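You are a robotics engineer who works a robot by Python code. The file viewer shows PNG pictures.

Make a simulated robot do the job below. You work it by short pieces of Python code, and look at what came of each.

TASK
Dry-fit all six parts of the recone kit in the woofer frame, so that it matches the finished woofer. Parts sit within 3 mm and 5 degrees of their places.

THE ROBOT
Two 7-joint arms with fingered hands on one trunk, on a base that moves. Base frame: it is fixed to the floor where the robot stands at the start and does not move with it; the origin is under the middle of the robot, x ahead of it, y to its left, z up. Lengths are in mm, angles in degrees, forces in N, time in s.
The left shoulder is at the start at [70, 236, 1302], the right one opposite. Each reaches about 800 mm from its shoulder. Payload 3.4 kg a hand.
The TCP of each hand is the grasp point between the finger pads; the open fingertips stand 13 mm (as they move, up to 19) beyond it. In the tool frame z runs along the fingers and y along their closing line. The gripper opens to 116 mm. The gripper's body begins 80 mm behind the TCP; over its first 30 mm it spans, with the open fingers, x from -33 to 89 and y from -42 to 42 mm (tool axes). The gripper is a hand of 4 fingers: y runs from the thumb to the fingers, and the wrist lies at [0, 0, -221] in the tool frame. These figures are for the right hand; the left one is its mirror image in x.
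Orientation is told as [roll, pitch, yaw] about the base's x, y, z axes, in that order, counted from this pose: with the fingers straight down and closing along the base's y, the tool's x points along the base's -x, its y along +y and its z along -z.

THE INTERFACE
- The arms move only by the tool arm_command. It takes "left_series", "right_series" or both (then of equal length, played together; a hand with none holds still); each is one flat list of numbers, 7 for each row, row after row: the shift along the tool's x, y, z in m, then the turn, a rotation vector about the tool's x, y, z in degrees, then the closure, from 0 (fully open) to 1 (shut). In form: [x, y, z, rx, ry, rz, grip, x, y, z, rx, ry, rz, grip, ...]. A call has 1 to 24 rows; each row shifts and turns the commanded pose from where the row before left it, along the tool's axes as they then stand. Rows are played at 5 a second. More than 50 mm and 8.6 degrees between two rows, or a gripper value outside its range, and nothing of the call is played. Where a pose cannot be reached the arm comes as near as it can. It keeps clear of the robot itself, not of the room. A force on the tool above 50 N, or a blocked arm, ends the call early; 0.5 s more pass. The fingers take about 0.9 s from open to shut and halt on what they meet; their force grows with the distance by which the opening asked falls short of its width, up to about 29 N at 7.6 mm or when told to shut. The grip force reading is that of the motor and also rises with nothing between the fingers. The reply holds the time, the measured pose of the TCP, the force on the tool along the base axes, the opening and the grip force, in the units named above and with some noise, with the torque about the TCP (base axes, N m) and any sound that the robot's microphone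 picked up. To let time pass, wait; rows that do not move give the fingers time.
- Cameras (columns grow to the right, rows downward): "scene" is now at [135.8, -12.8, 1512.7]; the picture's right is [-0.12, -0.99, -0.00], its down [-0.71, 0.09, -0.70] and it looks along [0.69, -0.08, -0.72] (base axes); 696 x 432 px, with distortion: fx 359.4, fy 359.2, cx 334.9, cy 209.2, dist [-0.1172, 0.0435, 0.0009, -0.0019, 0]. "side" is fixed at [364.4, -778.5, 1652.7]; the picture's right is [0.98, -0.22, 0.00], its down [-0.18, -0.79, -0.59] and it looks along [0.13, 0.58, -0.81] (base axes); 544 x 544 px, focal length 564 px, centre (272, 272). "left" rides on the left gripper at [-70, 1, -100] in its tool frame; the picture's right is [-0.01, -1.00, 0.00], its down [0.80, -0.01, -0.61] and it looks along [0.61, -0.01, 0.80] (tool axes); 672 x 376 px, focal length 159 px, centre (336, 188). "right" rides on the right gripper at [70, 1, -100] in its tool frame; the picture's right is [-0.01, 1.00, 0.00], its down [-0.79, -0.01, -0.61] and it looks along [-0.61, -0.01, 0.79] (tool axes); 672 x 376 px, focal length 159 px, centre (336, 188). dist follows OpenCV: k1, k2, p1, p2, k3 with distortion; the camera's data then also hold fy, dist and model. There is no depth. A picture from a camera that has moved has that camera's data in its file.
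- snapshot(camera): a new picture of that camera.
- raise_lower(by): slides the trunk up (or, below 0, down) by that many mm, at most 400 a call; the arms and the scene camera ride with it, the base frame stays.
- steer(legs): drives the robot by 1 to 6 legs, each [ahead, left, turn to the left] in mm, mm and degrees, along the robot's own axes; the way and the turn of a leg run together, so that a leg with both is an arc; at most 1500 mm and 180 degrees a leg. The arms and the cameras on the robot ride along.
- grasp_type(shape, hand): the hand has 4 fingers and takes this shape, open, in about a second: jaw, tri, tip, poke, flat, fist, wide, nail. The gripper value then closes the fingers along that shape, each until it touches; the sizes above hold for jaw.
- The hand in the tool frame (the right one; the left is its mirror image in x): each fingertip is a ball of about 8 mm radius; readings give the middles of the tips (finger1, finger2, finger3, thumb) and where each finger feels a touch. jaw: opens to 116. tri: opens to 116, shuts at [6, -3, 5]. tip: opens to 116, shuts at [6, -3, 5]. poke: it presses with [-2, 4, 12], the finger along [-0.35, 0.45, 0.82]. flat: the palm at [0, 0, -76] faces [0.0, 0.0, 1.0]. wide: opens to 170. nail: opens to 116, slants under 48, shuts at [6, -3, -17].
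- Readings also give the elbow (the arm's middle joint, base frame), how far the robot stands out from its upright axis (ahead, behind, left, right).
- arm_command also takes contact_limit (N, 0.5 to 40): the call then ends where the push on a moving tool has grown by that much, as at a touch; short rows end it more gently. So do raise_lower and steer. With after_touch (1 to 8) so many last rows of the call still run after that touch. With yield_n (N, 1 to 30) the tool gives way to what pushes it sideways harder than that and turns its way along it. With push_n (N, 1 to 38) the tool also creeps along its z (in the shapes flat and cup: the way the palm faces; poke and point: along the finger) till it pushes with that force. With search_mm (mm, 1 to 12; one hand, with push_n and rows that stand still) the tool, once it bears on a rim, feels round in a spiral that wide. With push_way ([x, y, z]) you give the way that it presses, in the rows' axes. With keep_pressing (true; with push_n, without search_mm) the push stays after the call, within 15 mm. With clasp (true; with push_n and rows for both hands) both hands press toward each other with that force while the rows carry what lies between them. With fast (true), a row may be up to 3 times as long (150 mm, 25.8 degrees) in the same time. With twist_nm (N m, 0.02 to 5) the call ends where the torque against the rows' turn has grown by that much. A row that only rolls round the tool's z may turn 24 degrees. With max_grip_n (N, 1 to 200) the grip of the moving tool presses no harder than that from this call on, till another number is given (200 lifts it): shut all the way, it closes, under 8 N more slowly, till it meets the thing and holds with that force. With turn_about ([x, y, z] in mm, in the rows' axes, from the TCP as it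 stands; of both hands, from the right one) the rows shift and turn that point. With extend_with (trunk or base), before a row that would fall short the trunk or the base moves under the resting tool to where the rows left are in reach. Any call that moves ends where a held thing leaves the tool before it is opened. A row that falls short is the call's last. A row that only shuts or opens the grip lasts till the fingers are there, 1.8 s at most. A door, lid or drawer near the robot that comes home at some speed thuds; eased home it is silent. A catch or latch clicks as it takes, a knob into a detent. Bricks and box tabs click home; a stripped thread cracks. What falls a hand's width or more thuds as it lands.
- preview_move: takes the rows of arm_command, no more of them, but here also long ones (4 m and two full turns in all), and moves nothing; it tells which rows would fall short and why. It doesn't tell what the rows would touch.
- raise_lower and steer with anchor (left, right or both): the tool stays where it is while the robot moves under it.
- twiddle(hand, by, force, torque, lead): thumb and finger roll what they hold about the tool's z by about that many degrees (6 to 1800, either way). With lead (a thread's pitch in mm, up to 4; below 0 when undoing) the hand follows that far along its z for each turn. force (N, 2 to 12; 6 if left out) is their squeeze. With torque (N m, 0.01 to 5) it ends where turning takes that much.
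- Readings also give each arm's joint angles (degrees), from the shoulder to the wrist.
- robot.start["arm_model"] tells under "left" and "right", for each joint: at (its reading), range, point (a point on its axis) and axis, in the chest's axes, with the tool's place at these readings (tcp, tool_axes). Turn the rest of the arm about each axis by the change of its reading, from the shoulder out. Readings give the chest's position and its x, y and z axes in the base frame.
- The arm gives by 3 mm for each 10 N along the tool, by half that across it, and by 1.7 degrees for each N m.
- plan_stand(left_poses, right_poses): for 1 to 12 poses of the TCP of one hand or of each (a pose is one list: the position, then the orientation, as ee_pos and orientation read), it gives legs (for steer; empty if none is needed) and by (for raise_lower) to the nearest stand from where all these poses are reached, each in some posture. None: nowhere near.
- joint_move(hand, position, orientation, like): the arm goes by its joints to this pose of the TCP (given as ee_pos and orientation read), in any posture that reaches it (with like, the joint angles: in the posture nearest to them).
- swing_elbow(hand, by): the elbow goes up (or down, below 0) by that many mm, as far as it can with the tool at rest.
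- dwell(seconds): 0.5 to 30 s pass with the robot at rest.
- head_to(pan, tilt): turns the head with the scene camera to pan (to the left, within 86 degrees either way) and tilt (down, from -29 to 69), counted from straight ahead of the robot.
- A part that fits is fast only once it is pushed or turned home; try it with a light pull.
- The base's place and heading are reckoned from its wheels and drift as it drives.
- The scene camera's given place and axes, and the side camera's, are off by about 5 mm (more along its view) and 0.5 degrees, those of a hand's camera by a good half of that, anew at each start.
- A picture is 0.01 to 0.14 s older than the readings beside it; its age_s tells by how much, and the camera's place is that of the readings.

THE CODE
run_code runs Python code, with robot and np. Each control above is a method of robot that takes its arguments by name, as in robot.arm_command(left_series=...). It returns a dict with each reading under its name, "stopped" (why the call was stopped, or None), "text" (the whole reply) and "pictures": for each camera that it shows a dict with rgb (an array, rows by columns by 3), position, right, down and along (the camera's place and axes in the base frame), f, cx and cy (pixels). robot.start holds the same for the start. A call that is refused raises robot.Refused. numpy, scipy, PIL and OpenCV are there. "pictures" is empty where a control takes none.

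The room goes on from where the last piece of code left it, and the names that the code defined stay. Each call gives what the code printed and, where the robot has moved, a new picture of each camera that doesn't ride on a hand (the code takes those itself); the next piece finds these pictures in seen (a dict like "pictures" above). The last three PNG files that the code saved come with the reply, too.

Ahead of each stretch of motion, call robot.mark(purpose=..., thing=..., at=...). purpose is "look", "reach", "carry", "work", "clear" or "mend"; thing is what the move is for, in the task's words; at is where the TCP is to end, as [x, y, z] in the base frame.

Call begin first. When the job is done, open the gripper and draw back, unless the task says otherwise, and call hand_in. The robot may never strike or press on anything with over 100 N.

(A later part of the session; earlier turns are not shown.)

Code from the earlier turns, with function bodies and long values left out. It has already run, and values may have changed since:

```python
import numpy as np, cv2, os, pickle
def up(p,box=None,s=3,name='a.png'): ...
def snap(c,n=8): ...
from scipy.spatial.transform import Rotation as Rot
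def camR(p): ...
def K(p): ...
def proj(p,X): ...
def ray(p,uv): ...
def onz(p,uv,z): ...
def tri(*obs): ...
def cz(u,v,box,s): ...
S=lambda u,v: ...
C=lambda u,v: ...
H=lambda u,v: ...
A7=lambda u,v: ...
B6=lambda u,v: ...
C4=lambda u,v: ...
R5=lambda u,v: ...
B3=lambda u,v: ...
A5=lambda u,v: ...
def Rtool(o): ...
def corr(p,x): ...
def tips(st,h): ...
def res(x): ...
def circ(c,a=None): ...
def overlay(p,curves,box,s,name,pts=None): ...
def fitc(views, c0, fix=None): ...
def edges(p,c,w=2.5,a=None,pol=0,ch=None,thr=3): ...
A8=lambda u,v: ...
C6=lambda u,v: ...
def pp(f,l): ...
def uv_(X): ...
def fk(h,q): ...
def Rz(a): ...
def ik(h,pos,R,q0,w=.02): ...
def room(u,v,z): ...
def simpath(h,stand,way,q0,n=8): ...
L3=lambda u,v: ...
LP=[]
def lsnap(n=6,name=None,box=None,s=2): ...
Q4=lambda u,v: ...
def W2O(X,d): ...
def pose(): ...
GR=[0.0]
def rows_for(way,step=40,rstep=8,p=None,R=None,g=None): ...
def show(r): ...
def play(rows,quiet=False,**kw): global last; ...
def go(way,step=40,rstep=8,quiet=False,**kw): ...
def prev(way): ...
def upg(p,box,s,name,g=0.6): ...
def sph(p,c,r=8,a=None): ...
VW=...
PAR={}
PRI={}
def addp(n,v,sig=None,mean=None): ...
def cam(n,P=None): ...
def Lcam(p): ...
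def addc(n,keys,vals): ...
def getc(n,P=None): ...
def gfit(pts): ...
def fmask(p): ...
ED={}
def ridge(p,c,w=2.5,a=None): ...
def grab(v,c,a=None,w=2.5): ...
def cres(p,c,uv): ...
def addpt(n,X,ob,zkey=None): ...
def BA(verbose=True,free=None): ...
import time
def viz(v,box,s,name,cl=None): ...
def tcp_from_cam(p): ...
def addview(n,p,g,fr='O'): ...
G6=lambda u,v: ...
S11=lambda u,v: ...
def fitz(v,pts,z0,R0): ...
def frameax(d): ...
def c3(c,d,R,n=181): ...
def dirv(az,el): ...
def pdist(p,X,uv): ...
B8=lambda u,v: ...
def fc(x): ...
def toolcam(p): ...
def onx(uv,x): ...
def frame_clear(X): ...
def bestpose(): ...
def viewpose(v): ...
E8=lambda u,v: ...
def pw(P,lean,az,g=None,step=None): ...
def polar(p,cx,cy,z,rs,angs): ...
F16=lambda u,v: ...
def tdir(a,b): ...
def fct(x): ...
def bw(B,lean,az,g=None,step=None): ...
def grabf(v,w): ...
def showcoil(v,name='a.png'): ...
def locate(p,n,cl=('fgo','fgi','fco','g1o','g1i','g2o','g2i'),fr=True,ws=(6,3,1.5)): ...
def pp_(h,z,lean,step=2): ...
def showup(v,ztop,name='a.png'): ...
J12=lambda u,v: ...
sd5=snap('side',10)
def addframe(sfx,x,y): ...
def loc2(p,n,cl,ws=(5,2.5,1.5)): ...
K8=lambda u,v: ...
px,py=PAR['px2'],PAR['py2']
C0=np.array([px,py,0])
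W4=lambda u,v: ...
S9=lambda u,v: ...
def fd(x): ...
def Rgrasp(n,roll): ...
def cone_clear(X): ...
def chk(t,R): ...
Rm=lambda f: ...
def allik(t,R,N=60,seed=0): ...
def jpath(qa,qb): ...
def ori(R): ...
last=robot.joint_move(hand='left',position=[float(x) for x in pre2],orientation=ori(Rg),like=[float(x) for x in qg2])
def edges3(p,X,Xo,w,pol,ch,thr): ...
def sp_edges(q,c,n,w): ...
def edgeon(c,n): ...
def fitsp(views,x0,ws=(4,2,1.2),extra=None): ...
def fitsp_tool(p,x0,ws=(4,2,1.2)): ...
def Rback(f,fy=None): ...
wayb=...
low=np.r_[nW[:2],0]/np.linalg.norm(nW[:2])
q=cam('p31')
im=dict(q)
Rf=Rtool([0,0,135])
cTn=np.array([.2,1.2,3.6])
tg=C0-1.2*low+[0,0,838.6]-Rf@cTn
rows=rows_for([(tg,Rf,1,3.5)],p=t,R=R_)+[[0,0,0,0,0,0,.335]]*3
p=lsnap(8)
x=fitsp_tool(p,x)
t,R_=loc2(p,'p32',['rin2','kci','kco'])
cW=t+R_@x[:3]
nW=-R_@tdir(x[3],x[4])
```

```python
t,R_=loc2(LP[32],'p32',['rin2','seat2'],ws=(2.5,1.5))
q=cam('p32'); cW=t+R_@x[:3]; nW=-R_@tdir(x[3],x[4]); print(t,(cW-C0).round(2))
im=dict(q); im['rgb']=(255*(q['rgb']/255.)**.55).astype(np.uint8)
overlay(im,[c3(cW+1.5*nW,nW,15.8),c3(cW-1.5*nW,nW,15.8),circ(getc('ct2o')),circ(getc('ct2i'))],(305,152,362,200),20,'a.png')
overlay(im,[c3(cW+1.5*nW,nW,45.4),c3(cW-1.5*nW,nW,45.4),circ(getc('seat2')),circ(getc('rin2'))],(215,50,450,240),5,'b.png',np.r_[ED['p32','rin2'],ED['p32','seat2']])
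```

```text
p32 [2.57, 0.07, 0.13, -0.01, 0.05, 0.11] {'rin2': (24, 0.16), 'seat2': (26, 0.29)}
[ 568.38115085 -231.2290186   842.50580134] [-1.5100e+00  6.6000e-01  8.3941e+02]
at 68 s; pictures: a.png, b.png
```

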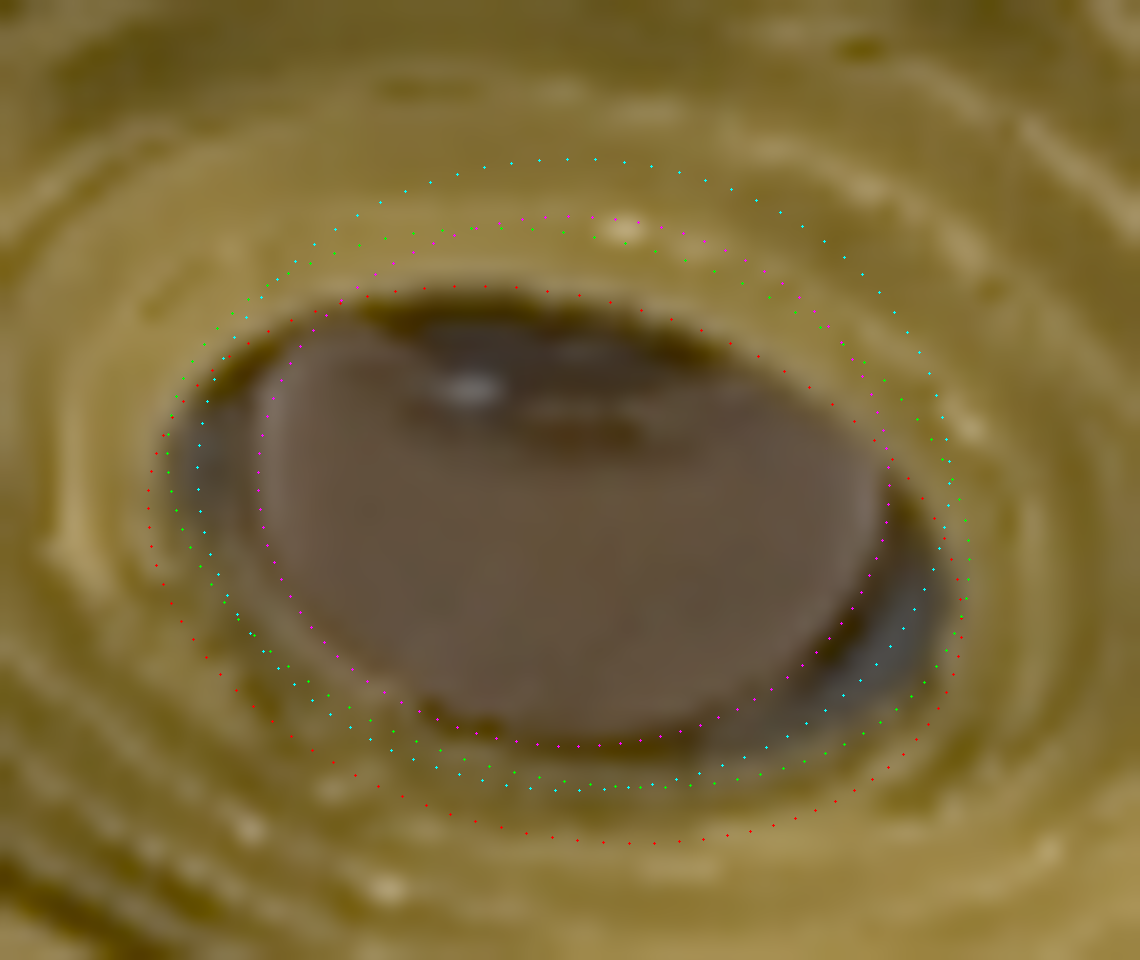

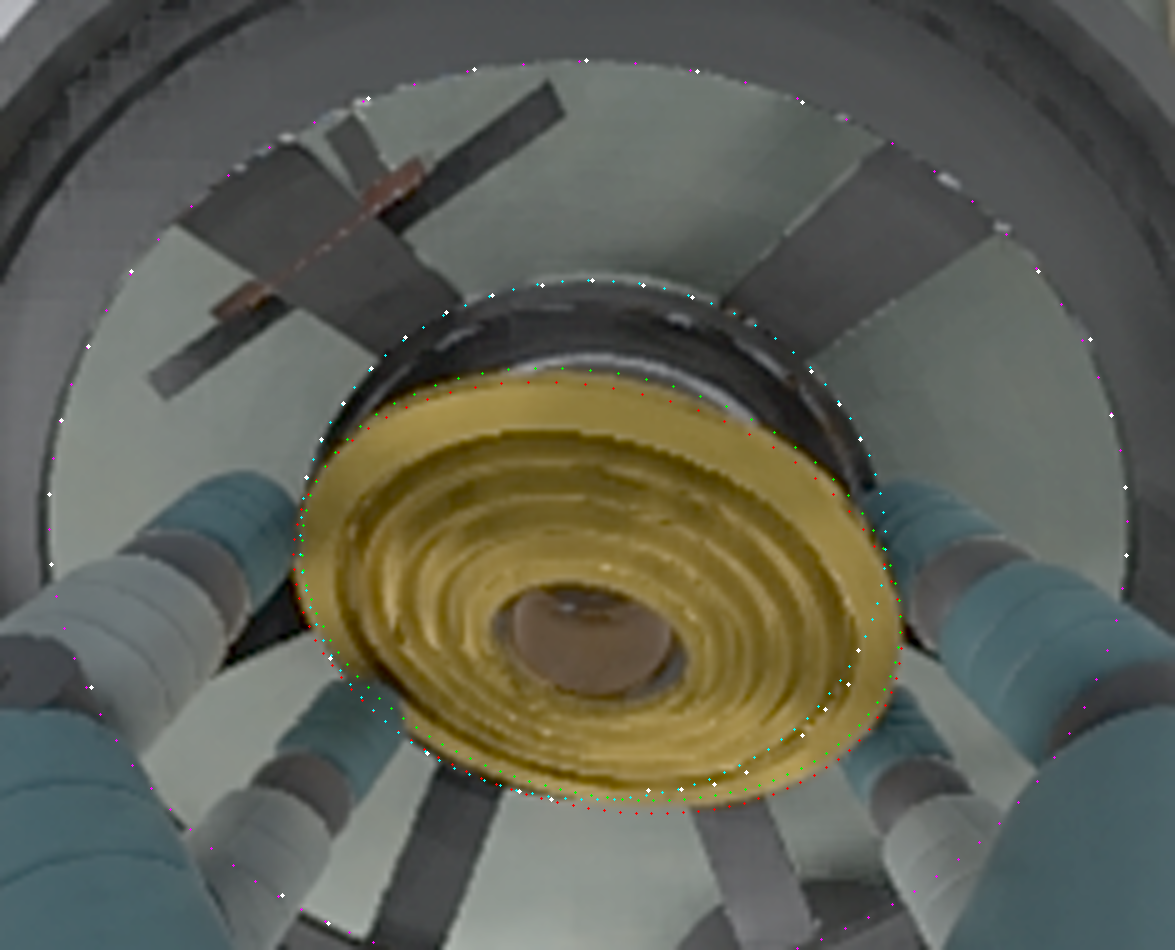

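```python
low=np.r_[nW[:2],0]/np.linalg.norm(nW[:2]); axl=np.cross(nW,[0,0,1]); axl/=np.linalg.norm(axl)
R2=Rot.from_rotvec(axl*np.radians(6)).as_matrix()@R_; print(R2@R_.T@nW)
cN=cW+[1.2,-.85,-1.5]; t2=cN-R2@x[:3]
print([round(frame_clear(t2-[0,0,3.5]+R2@np.array(v)),1) for v in last['left_fingertips']])
play(rows_for([(t2,R2,.335,1)],rstep=2.1,p=t,R=R_),contact_limit=3)
p=lsnap(8); x=fitsp_tool(p,x)
def spcheck(p,n):
    global t,R_,cW,nW
    addview(n,p,'L'); t,R_=loc2(p,n,['rin2'],ws=(5,2.5,1.5))
    grab(n,'seat2',w=1.5,a=135+np.arange(-50,51,5.)); BA(False,free=[f'v{n}{i}' for i in range(6)]); t,R_=viewpose(n)
    q=cam(n); cW=t+R_@x[:3]; nW=-R_@tdir(x[3],x[4]); print(t.round(1),(cW-C0).round(2),'tilt',np.degrees(np.arccos(nW[2])).round(1),nW.round(2))
    im=dict(q); im['rgb']=(255*(q['rgb']/255.)**.55).astype(np.uint8)
    overlay(im,[c3(cW+1.5*nW,nW,15.8),c3(cW-1.5*nW,nW,15.8),circ(getc('ct2o')),circ(getc('ct2i'))],(305,148,362,200),18,'a.png'); upg(p,(200,40,470,240),5,'b.png',.6)
spcheck(p,'p33')
```

```text
[ 0.03198216 -0.18622602  0.98207859]
[np.float64(8.6), np.float64(18.5), np.float64(8.4), np.float64(7.0)]
stopped None
time 68.8
left_ee_pos [568.4, -233.0, 840.6]
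left_orientation [3.4, 4.9, 135.3]
left_wrist_force [-0.3, -0.6, -0.4]
left_wrist_torque [0.03, 0.01, -0.01]
left_width 76.8
left_grasp_force 0.1
left_fingertips [[-18.6, 49.9, 4.5], [19.1, 41.2, 4.9], [18.8, -46.4, 4.9], [-18.5, -43.6, 4.4]]
left_joint angles [40.6, 62.4, -87.4, 121.8, -133.9, 63.0, 130.5]
elbow uv [ 485.  193. 1190.] chest [215.0, -328.9, 1303.3]
>> left joints allow a turn about the tool's z of: [330.0, -50.0]
LP 33 [ 517.  -175.1  934.1] [0. 0. 0.]
[  0.13   2.28   3.3  -14.1  -10.06] 0.28 45 22
p33 [1.69, -1.04, -1.15, 0.07, -0.17, -0.07] {'rin2': (24, 0.11)}
[ 569.  -231.6  840.9] [ -0.85   0.   837.75] tilt 11.4 [ 0.03 -0.2   0.98]
at 69 s; pictures: scene, side, a.png, b.png
```

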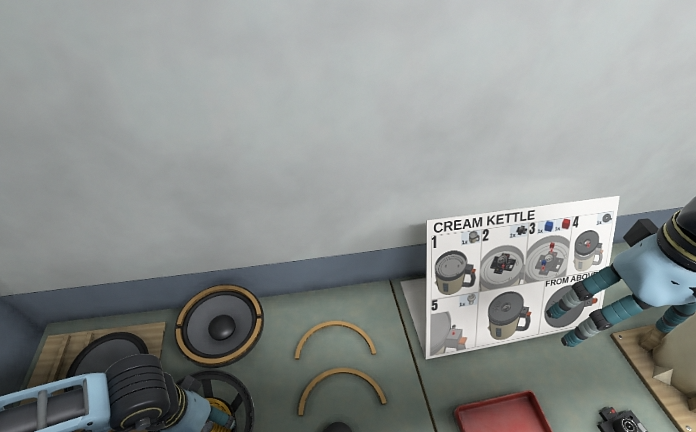

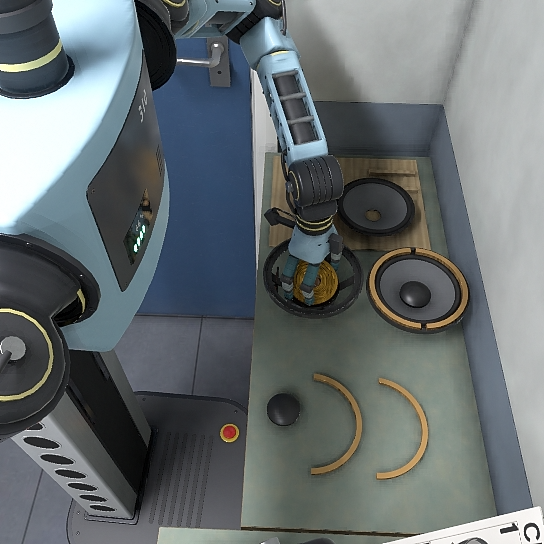

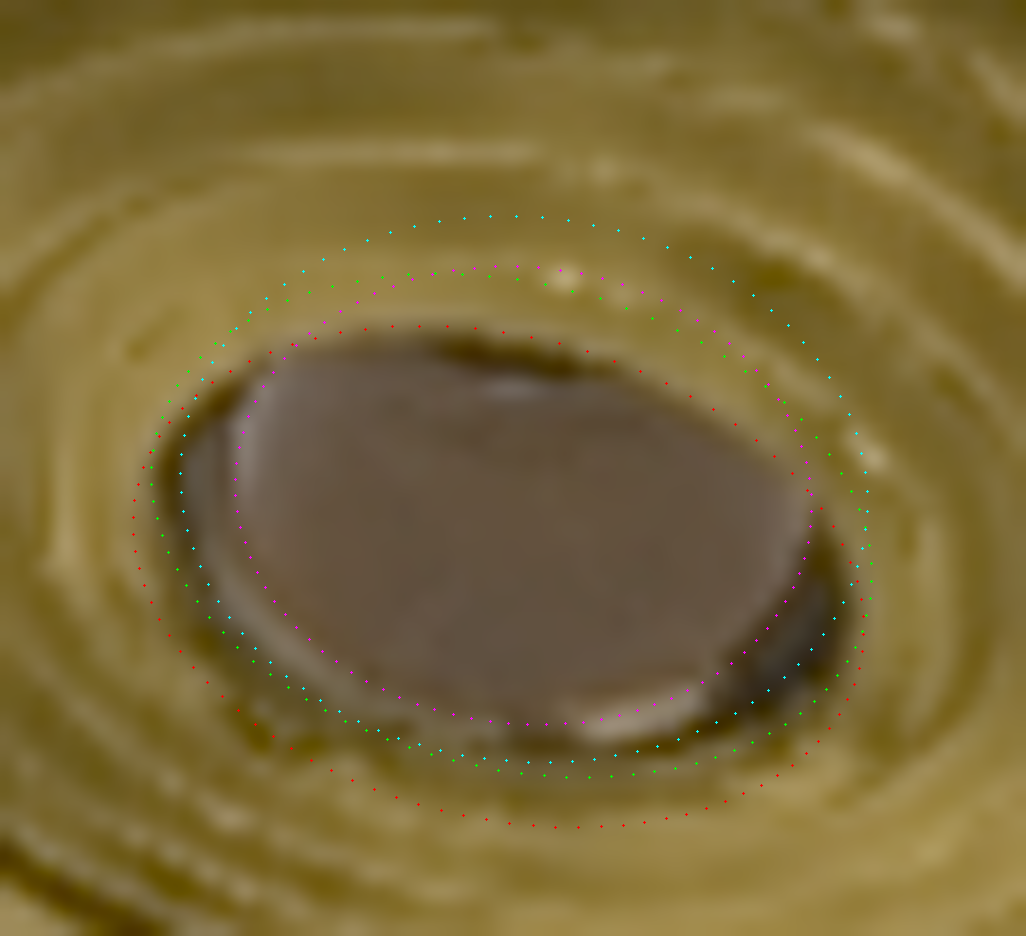

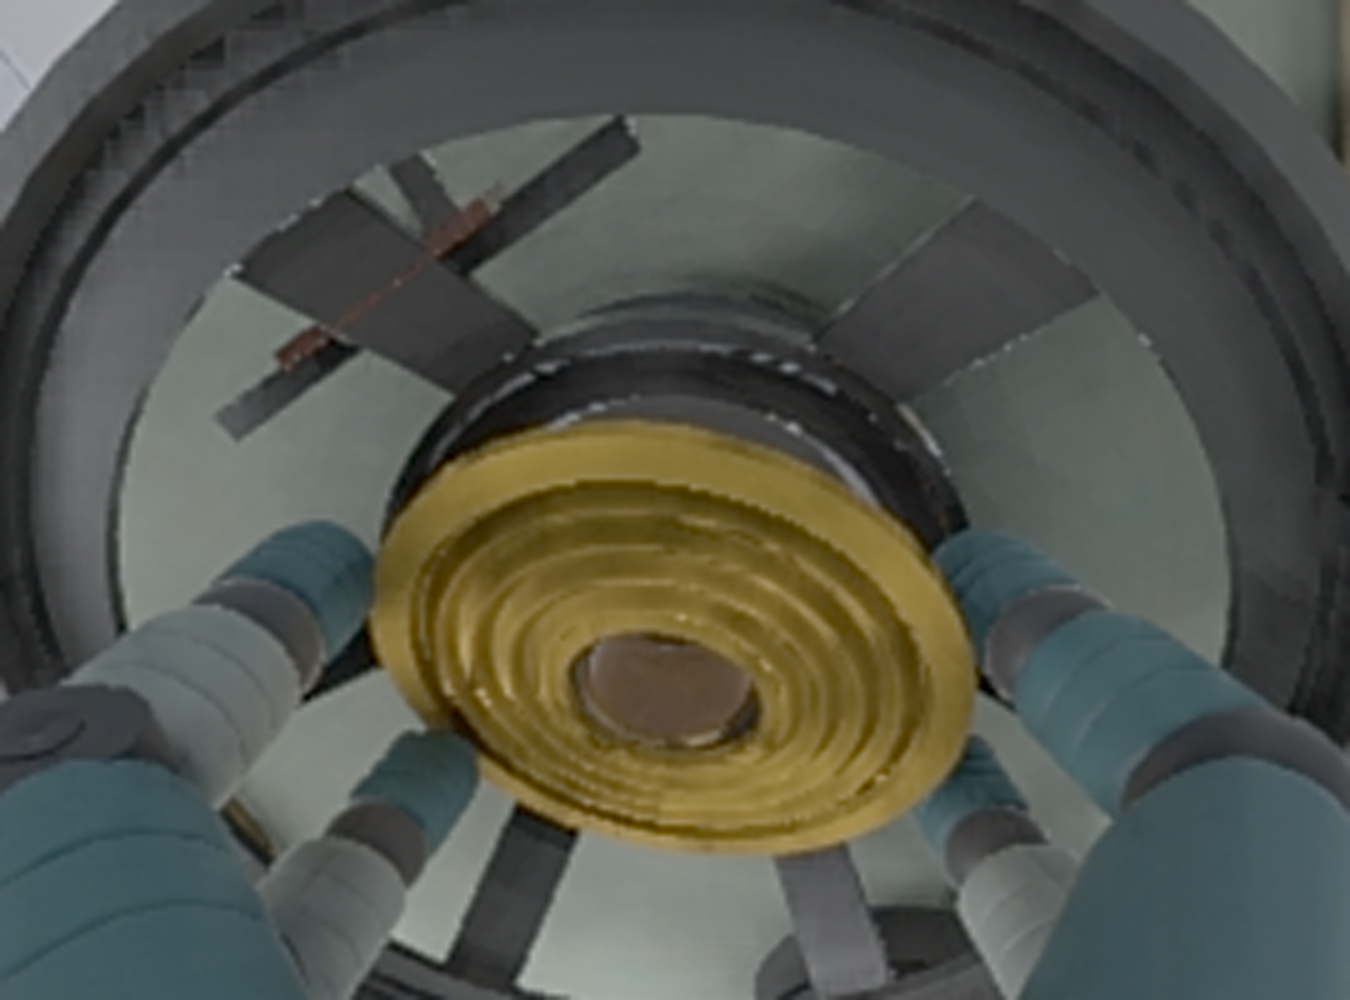

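```python
dv=R_.T@np.array([.3,-.15,-4.8])/1000
play([list(dv/4)+[0,0,0,.335]]*4+[[0,0,0,0,0,0,.335]]*2,contact_limit=3)
p=lsnap(8); x=fitsp_tool(p,x); spcheck(p,'p34')
```

```text
stopped stopped in row 6 (left hand): the force on the tool changed by as much as was asked; the commanded pose now lies on the row's line, as far along as the tool got
time 70.5
left_ee_pos [567.7, -233.6, 838.2]
left_orientation [3.0, 4.7, 135.3]
left_wrist_force [0.0, -0.7, 1.3]
left_wrist_torque [0.07, -0.02, -0.01]
left_width 76.7
left_grasp_force 0.0
left_fingertips [[-18.6, 49.9, 4.5], [19.1, 41.2, 4.9], [18.8, -46.4, 4.9], [-18.5, -43.6, 4.4]]
left_joint angles [40.4, 62.0, -87.5, 121.2, -134.3, 62.8, 130.5]
elbow uv [ 486.  190. 1189.] chest [214.8, -329.1, 1303.2]
>> left_mean force: [-0.02, -0.73, 2.85]
>> left_touch: [-, -, -, [-19.2, -45.8, 12.1]]
>> left joints allow a turn about the tool's z of: [330.0, -50.0]
>> stopped in row 6 (left hand): the force on the tool changed by as much as was asked; the commanded pose now lies on the row's line, as far along as the tool got
LP 34 [ 516.8 -174.3  931.6] [0. 0. 0.]
[ -0.18   2.37   2.74 -14.37 -10.05] 0.35 44 20
p34 [1.31, -0.56, -0.11, 0.08, -0.13, -0.05] {'rin2': (26, 0.08)}
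[ 569.5 -231.8  838.1] [-6.5000e-01  1.0000e-02  8.3547e+02] tilt 11.6 [ 0.03 -0.2   0.98]
at 71 s; pictures: scene, side, a.png, b.png
```

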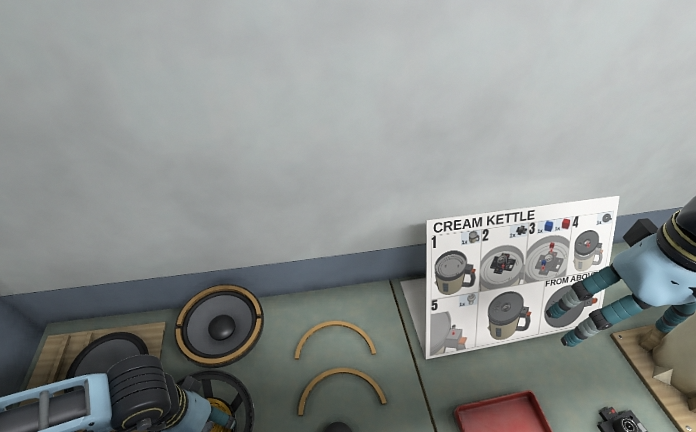

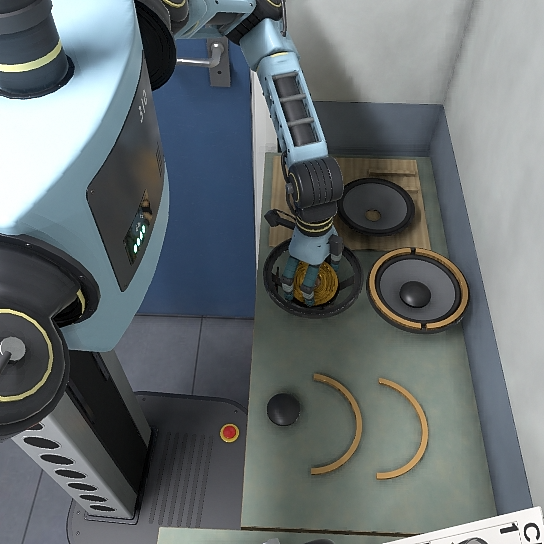

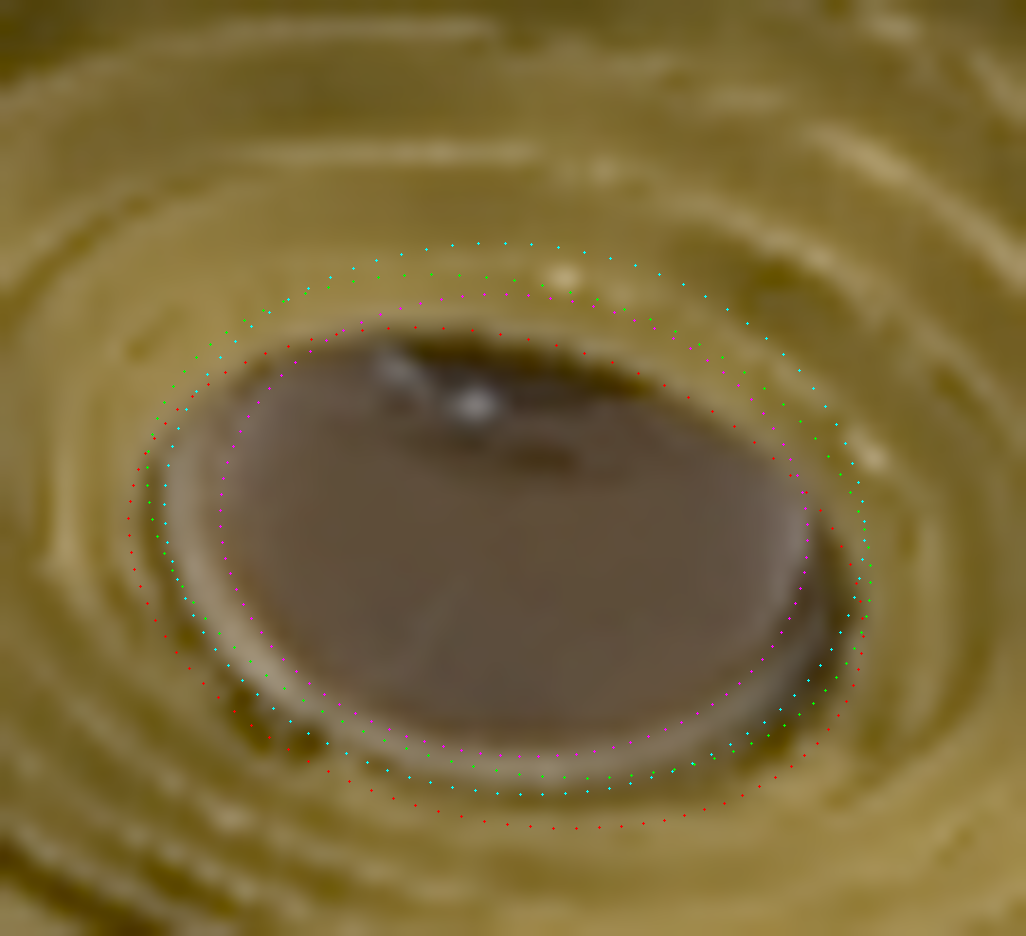

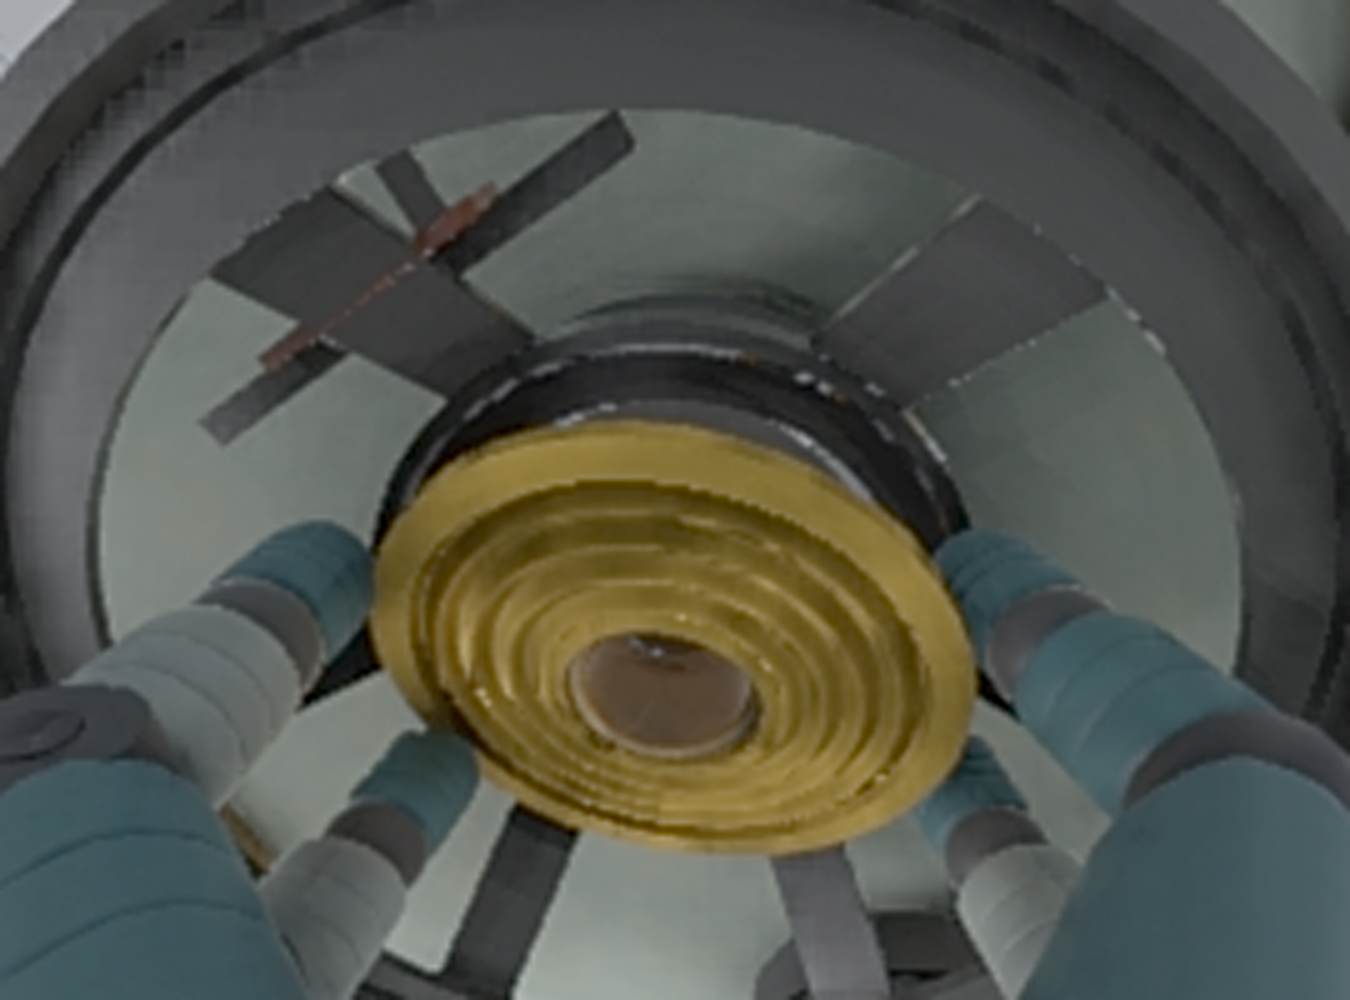

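```python
robot.mark(purpose='clear',thing='spider',at=[568,-233,840])
dv=R_.T@np.array([0,0,1.2])/1000
play([list(dv)+[0,0,0,.335],[0,0,0,0,0,0,.18],[0,0,0,0,0,0,.18],[0,0,0,0,0,0,.18]])
p=lsnap(8); upg(p,(200,40,470,240),5,'b.png',.6)
```

```text
stopped None
time 71.7
left_ee_pos [566.9, -232.7, 838.2]
left_orientation [3.4, 5.0, 135.3]
left_wrist_force [0.1, -0.1, 0.6]
left_wrist_torque [-0.02, -0.02, -0.03]
left_width 96.2
left_grasp_force 0.1
left_fingertips [[-19.1, 55.6, 5.2], [18.9, 54.8, 5.3], [18.4, -53.9, 4.7], [-18.4, -56.5, 5.1]]
left_joint angles [40.3, 62.2, -87.4, 121.4, -134.1, 62.7, 130.4]
elbow uv [ 487.  192. 1190.] chest [215.0, -329.0, 1303.3]
>> left_mean force: [0.16, 0.26, 0.13]
>> left joints allow a turn about the tool's z of: [330.0, -50.0]
LP 35 [ 516.2 -174.2  932.1] [0. 0. 0.]
at 72 s; pictures: scene, side, b.png
```

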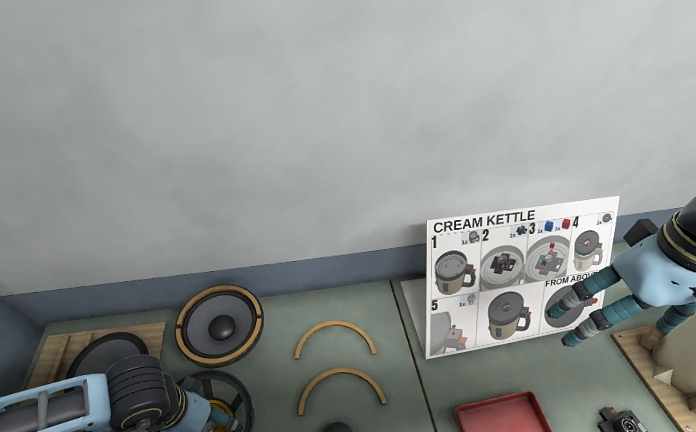

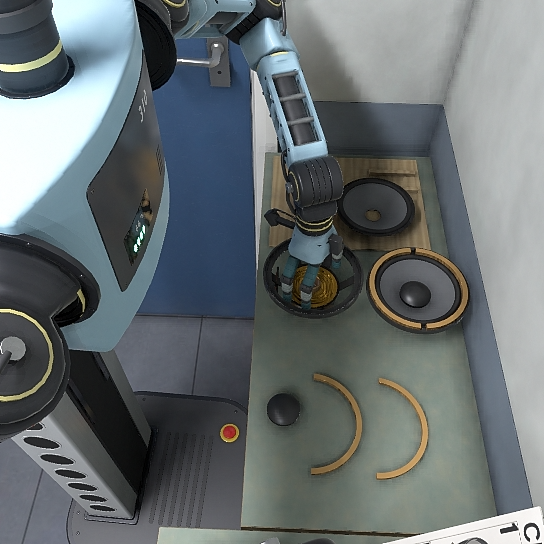

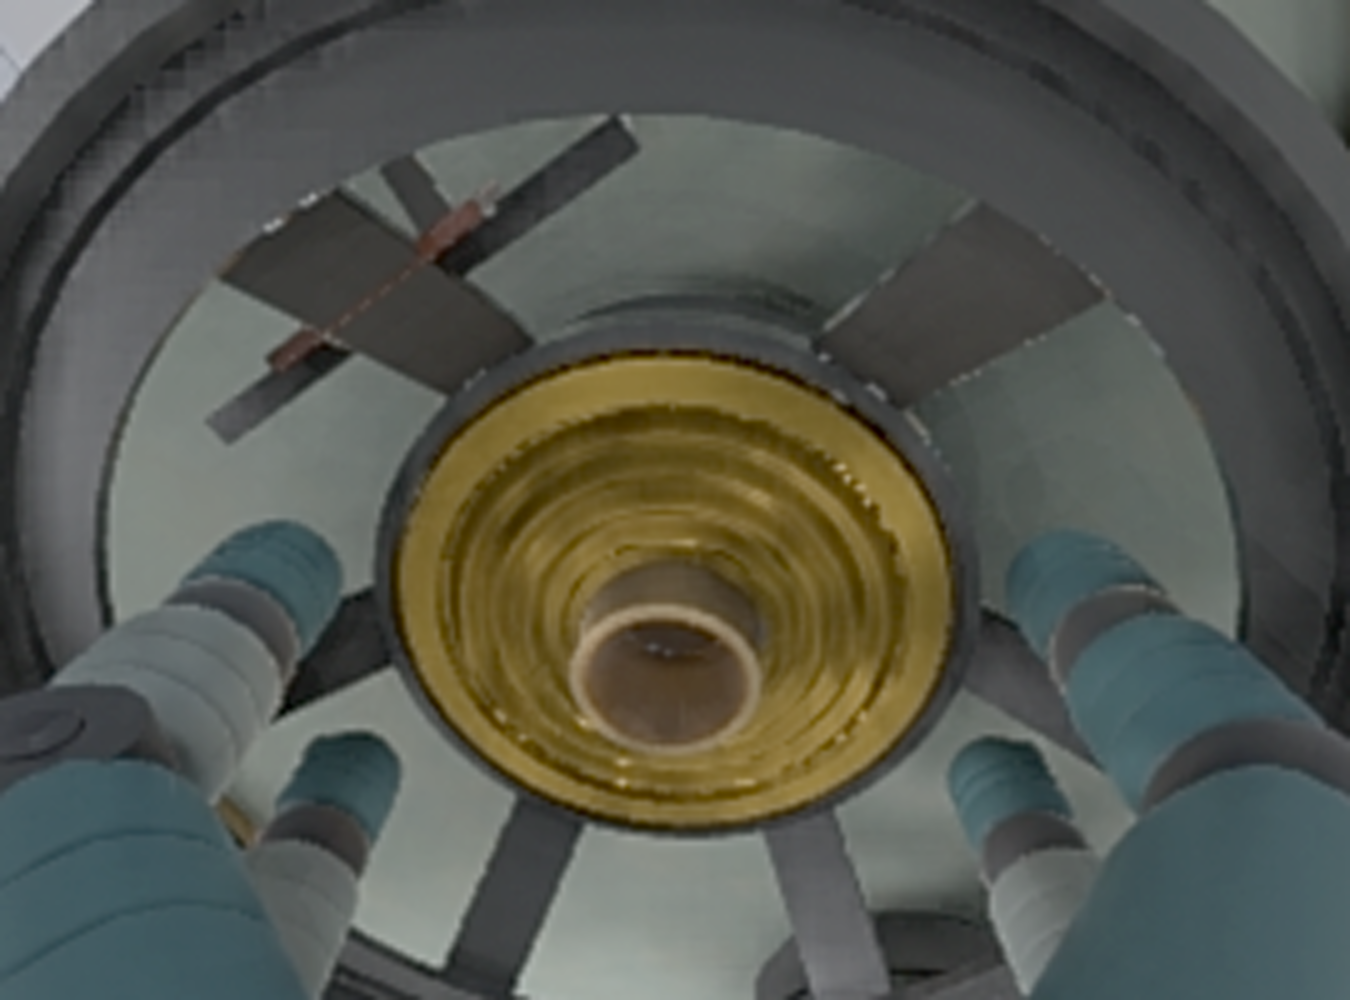

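```python
t,R_=bestpose(); K0=np.array([PAR['kx'],PAR['ky'],0])
robot.mark(purpose='clear',thing='spider',at=[570,-231,890])
play(rows_for([([567.5,-231.5,862],Rtool([1.5,2.5,135]),.18,12),([572,-229,892],135,.18,30)],p=t,R=R_),quiet=True)
p=lsnap(8); upg(p,(170,0,520,240),4,'b.png',.6)
robot.mark(purpose='reach',thing='cone',at=[745,-69,803])
go([([715,-97,885],135,0,42),(K0+[0,0,852],135,0,30)],quiet=True)
last=robot.grasp_type(shape='wide',hand='left'); GR[0]=0; show(last)
p=lsnap(8,'a.png')
```

```text
LP 36 [ 522.4 -178.2  991.4] [0. 0. 0.]
stopped None
time 76.1
left_ee_pos [747.4, -68.4, 849.7]
left_orientation [-0.1, 0.1, 135.0]
left_wrist_force [-0.2, -0.2, 0.2]
left_wrist_torque [0.02, 0.0, 0.0]
left_width 168.9
left_grasp_force 0.1
left_fingertips [[-19.5, 92.2, -13.2], [19.2, 94.0, -12.7], [19.2, -93.4, -13.5], [-19.0, -93.1, -13.1]]
left_joint angles [48.4, 67.5, -79.1, 86.3, -104.9, 61.3, 83.9]
elbow uv [ 487.  206. 1221.] chest [215.6, -328.0, 1305.8]
LP 37 [697.1 -19.9 950.1] [0. 0. 0.]
at 76 s; pictures: scene, side, b.png, a.png
```

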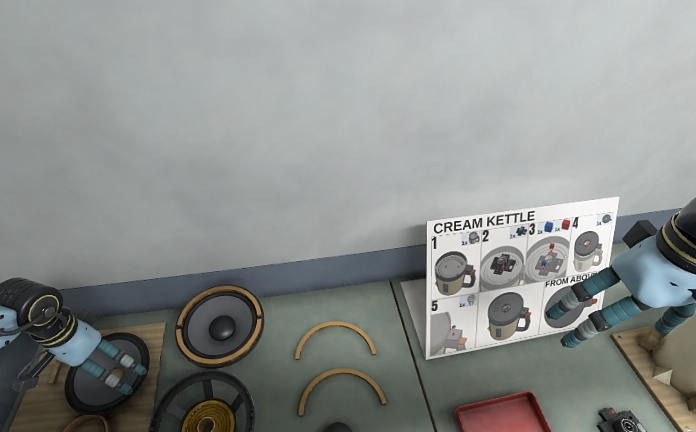

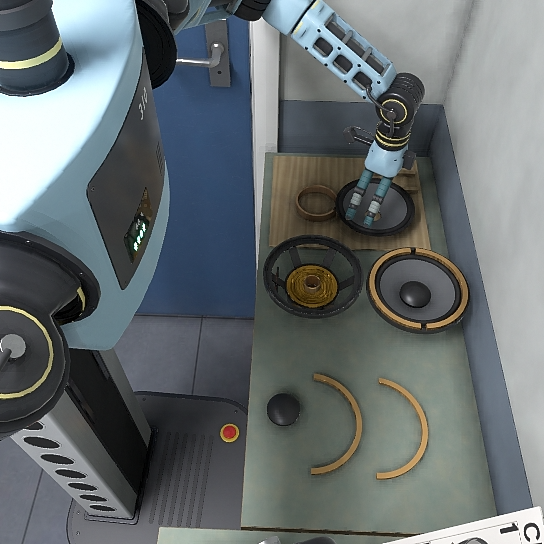

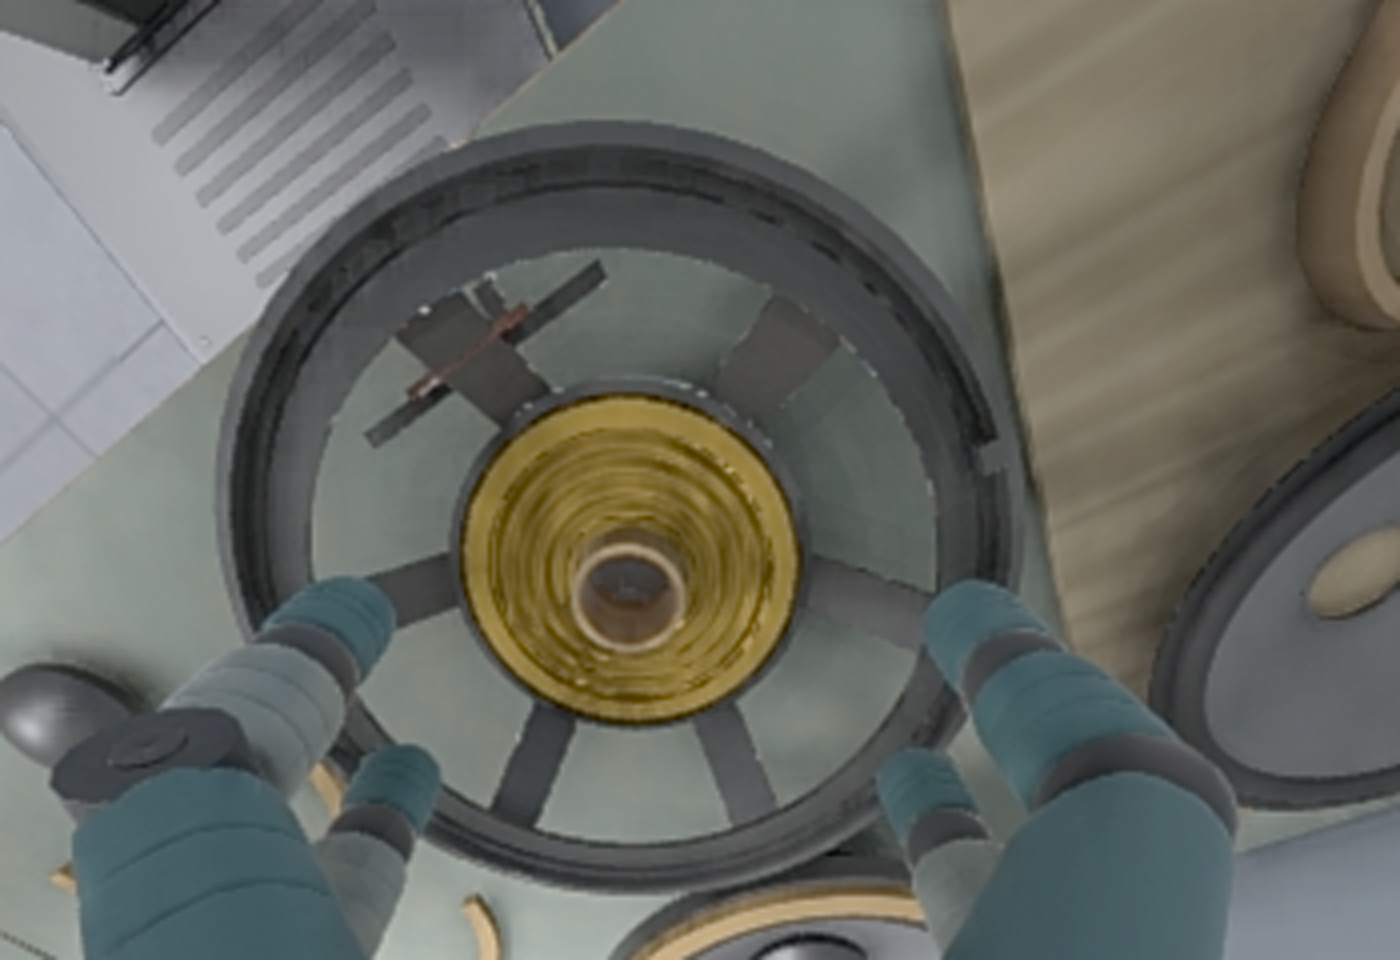

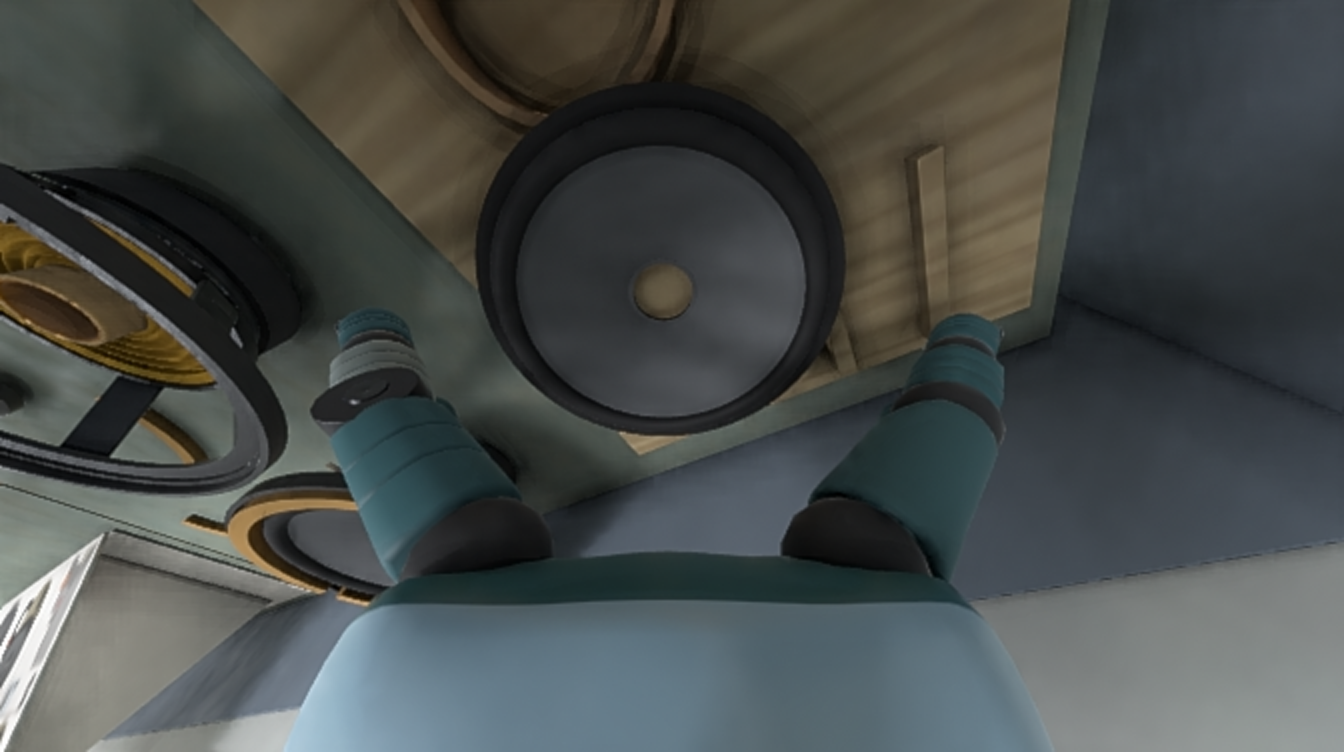

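```python
def dropview(v):
    for k in [k for k in ED if k[0]==v]: ED.pop(k)
    VW.pop(v,None)
    for i in range(6): PAR.pop(f'v{v}{i}',None); PRI.pop(f'v{v}{i}',None)
for v in ['p21','p32','p33','p34','sd3','sd6']: dropview(v)
sd7=snap('side',10)
d_=np.abs(sd7['rgb'].astype(int)-sd5['rgb'].astype(int)).max(2); up(np.clip(d_*4,0,255).astype(np.uint8),(250,150,480,345),4,'c.png')
loc2(LP[36],'p36',['rin2','seat2','ct2o','ct2i','kci','kco'],ws=(4,2,1.5))
loc2(LP[37],'p37',['kci','kco','kh'])
for k in list(PRI):
    if k[:2]=='vp': PRI[k]=(0,.9 if int(k[-1])<3 else .15)
for k in [k for k in ED if k[1] in('kh','kco') and k[0] not in('p37','p2','p3','sd','sc2','p1')]: ED.pop(k)
def rep(keys): print({k:round(float(PAR[k]),2) for k in keys})
t0=time.time(); BA(False); print(time.time()-t0)
rep([f'mL{i}' for i in range(6)]); rep([k for k in PAR if k[0] not in 'mv' and '_' not in k])
print({v:[round(float(PAR[f'v{v}{i}']),1) for i in range(3)] for v in VW if v[0]=='p'})
viz('p37',(225,30,440,230),6,'a.png')
```

```text
p36 [1.7, 0.6, 0.14, 0.23, 0.05, 0.17] {'rin2': (31, 0.2), 'seat2': (32, 0.22), 'ct2o': (21, 0.18), 'ct2i': (24, 0.19), 'kci': (45, 0.29), 'kco': (30, 0.15)}
p37 [2.85, 0.06, 0.96, -0.05, -0.16, -0.04] {'kci': (45, 0.2), 'kco': (39, 0.11), 'kh': (24, 0.4)}
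32.75983285903931
{'mL0': 1.34, 'mL1': 0.47, 'mL2': -0.4, 'mL3': 0.17, 'mL4': -0.14, 'mL5': 0.06}
{'d0': 2.21, 'd1': 0.29, 'd2': -0.12, 'd3': -0.09, 'fx': 735.51, 'fy': -301.34, 'fgz': 863.1, 'gro': 83.25, 'gri': 74.69, 'fcz': 855.26, 'cri': 63.67, 'kx': 743.71, 'ky': -69.35, 'kcz': 818.22, 'koz': 817.97, 'kro': 79.94, 'khz': 788.82, 'khr': 15.16, 'sx': 633.66, 'sy': 82.68, 'sz': 789.9, 'sro': 45.62, 'shz': 789.54, 'shr': 15.42, 'cx': 741.04, 'cy': 46.35, 'cz': 824.47, 'cro': 15.12, 'cir': 12.86, 'px': 569.76, 'py': -237.05, 'pz': 808.52, 'gr': 12.99, 'rz': 858.5, 'rr': 87.5, 'riz': 850.4, 'rir': 73.05, 'sez': 821.89, 'ser': 49.91, 'g1x': 504.38, 'g1y': -465.42, 'gz': 788.28, 'g2x': 603.91, 'g2y': -494.45, 'bz': 785.59, 'tz': 778.89, 'px2': 567.56, 'py2': -234.22, 'ctz': 833.55, 'cto': 15.3, 'srz': 788.86, 'srr': 39.22}
{'p37': [0.2, -0.1, 0.4], 'p36': [-1.2, 0.6, 0.2], 'p31': [0.5, -0.6, -0.0], 'p27': [-1.9, 0.7, -0.7], 'p26': [0.6, 0.2, -0.9], 'p25': [1.3, 0.4, 0.5], 'p20': [0.6, 0.4, -0.5], 'p19': [-0.2, -0.9, 0.4], 'p13': [0.4, -0.2, 0.2], 'p0': [-0.1, 0.0, -0.6], 'p1': [-0.2, 0.4, 0.7], 'p2': [-0.0, -0.5, -1.4], 'p3': [-1.2, -0.4, 0.0], 'p6': [0.8, 0.2, 0.1], 'p8': [-0.5, -0.5, -0.6], 'p7': [0.7, 0.1, -0.0], 'p12': [-0.1, 0.5, 0.9]}
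at 76 s; pictures: c.png, a.png
```

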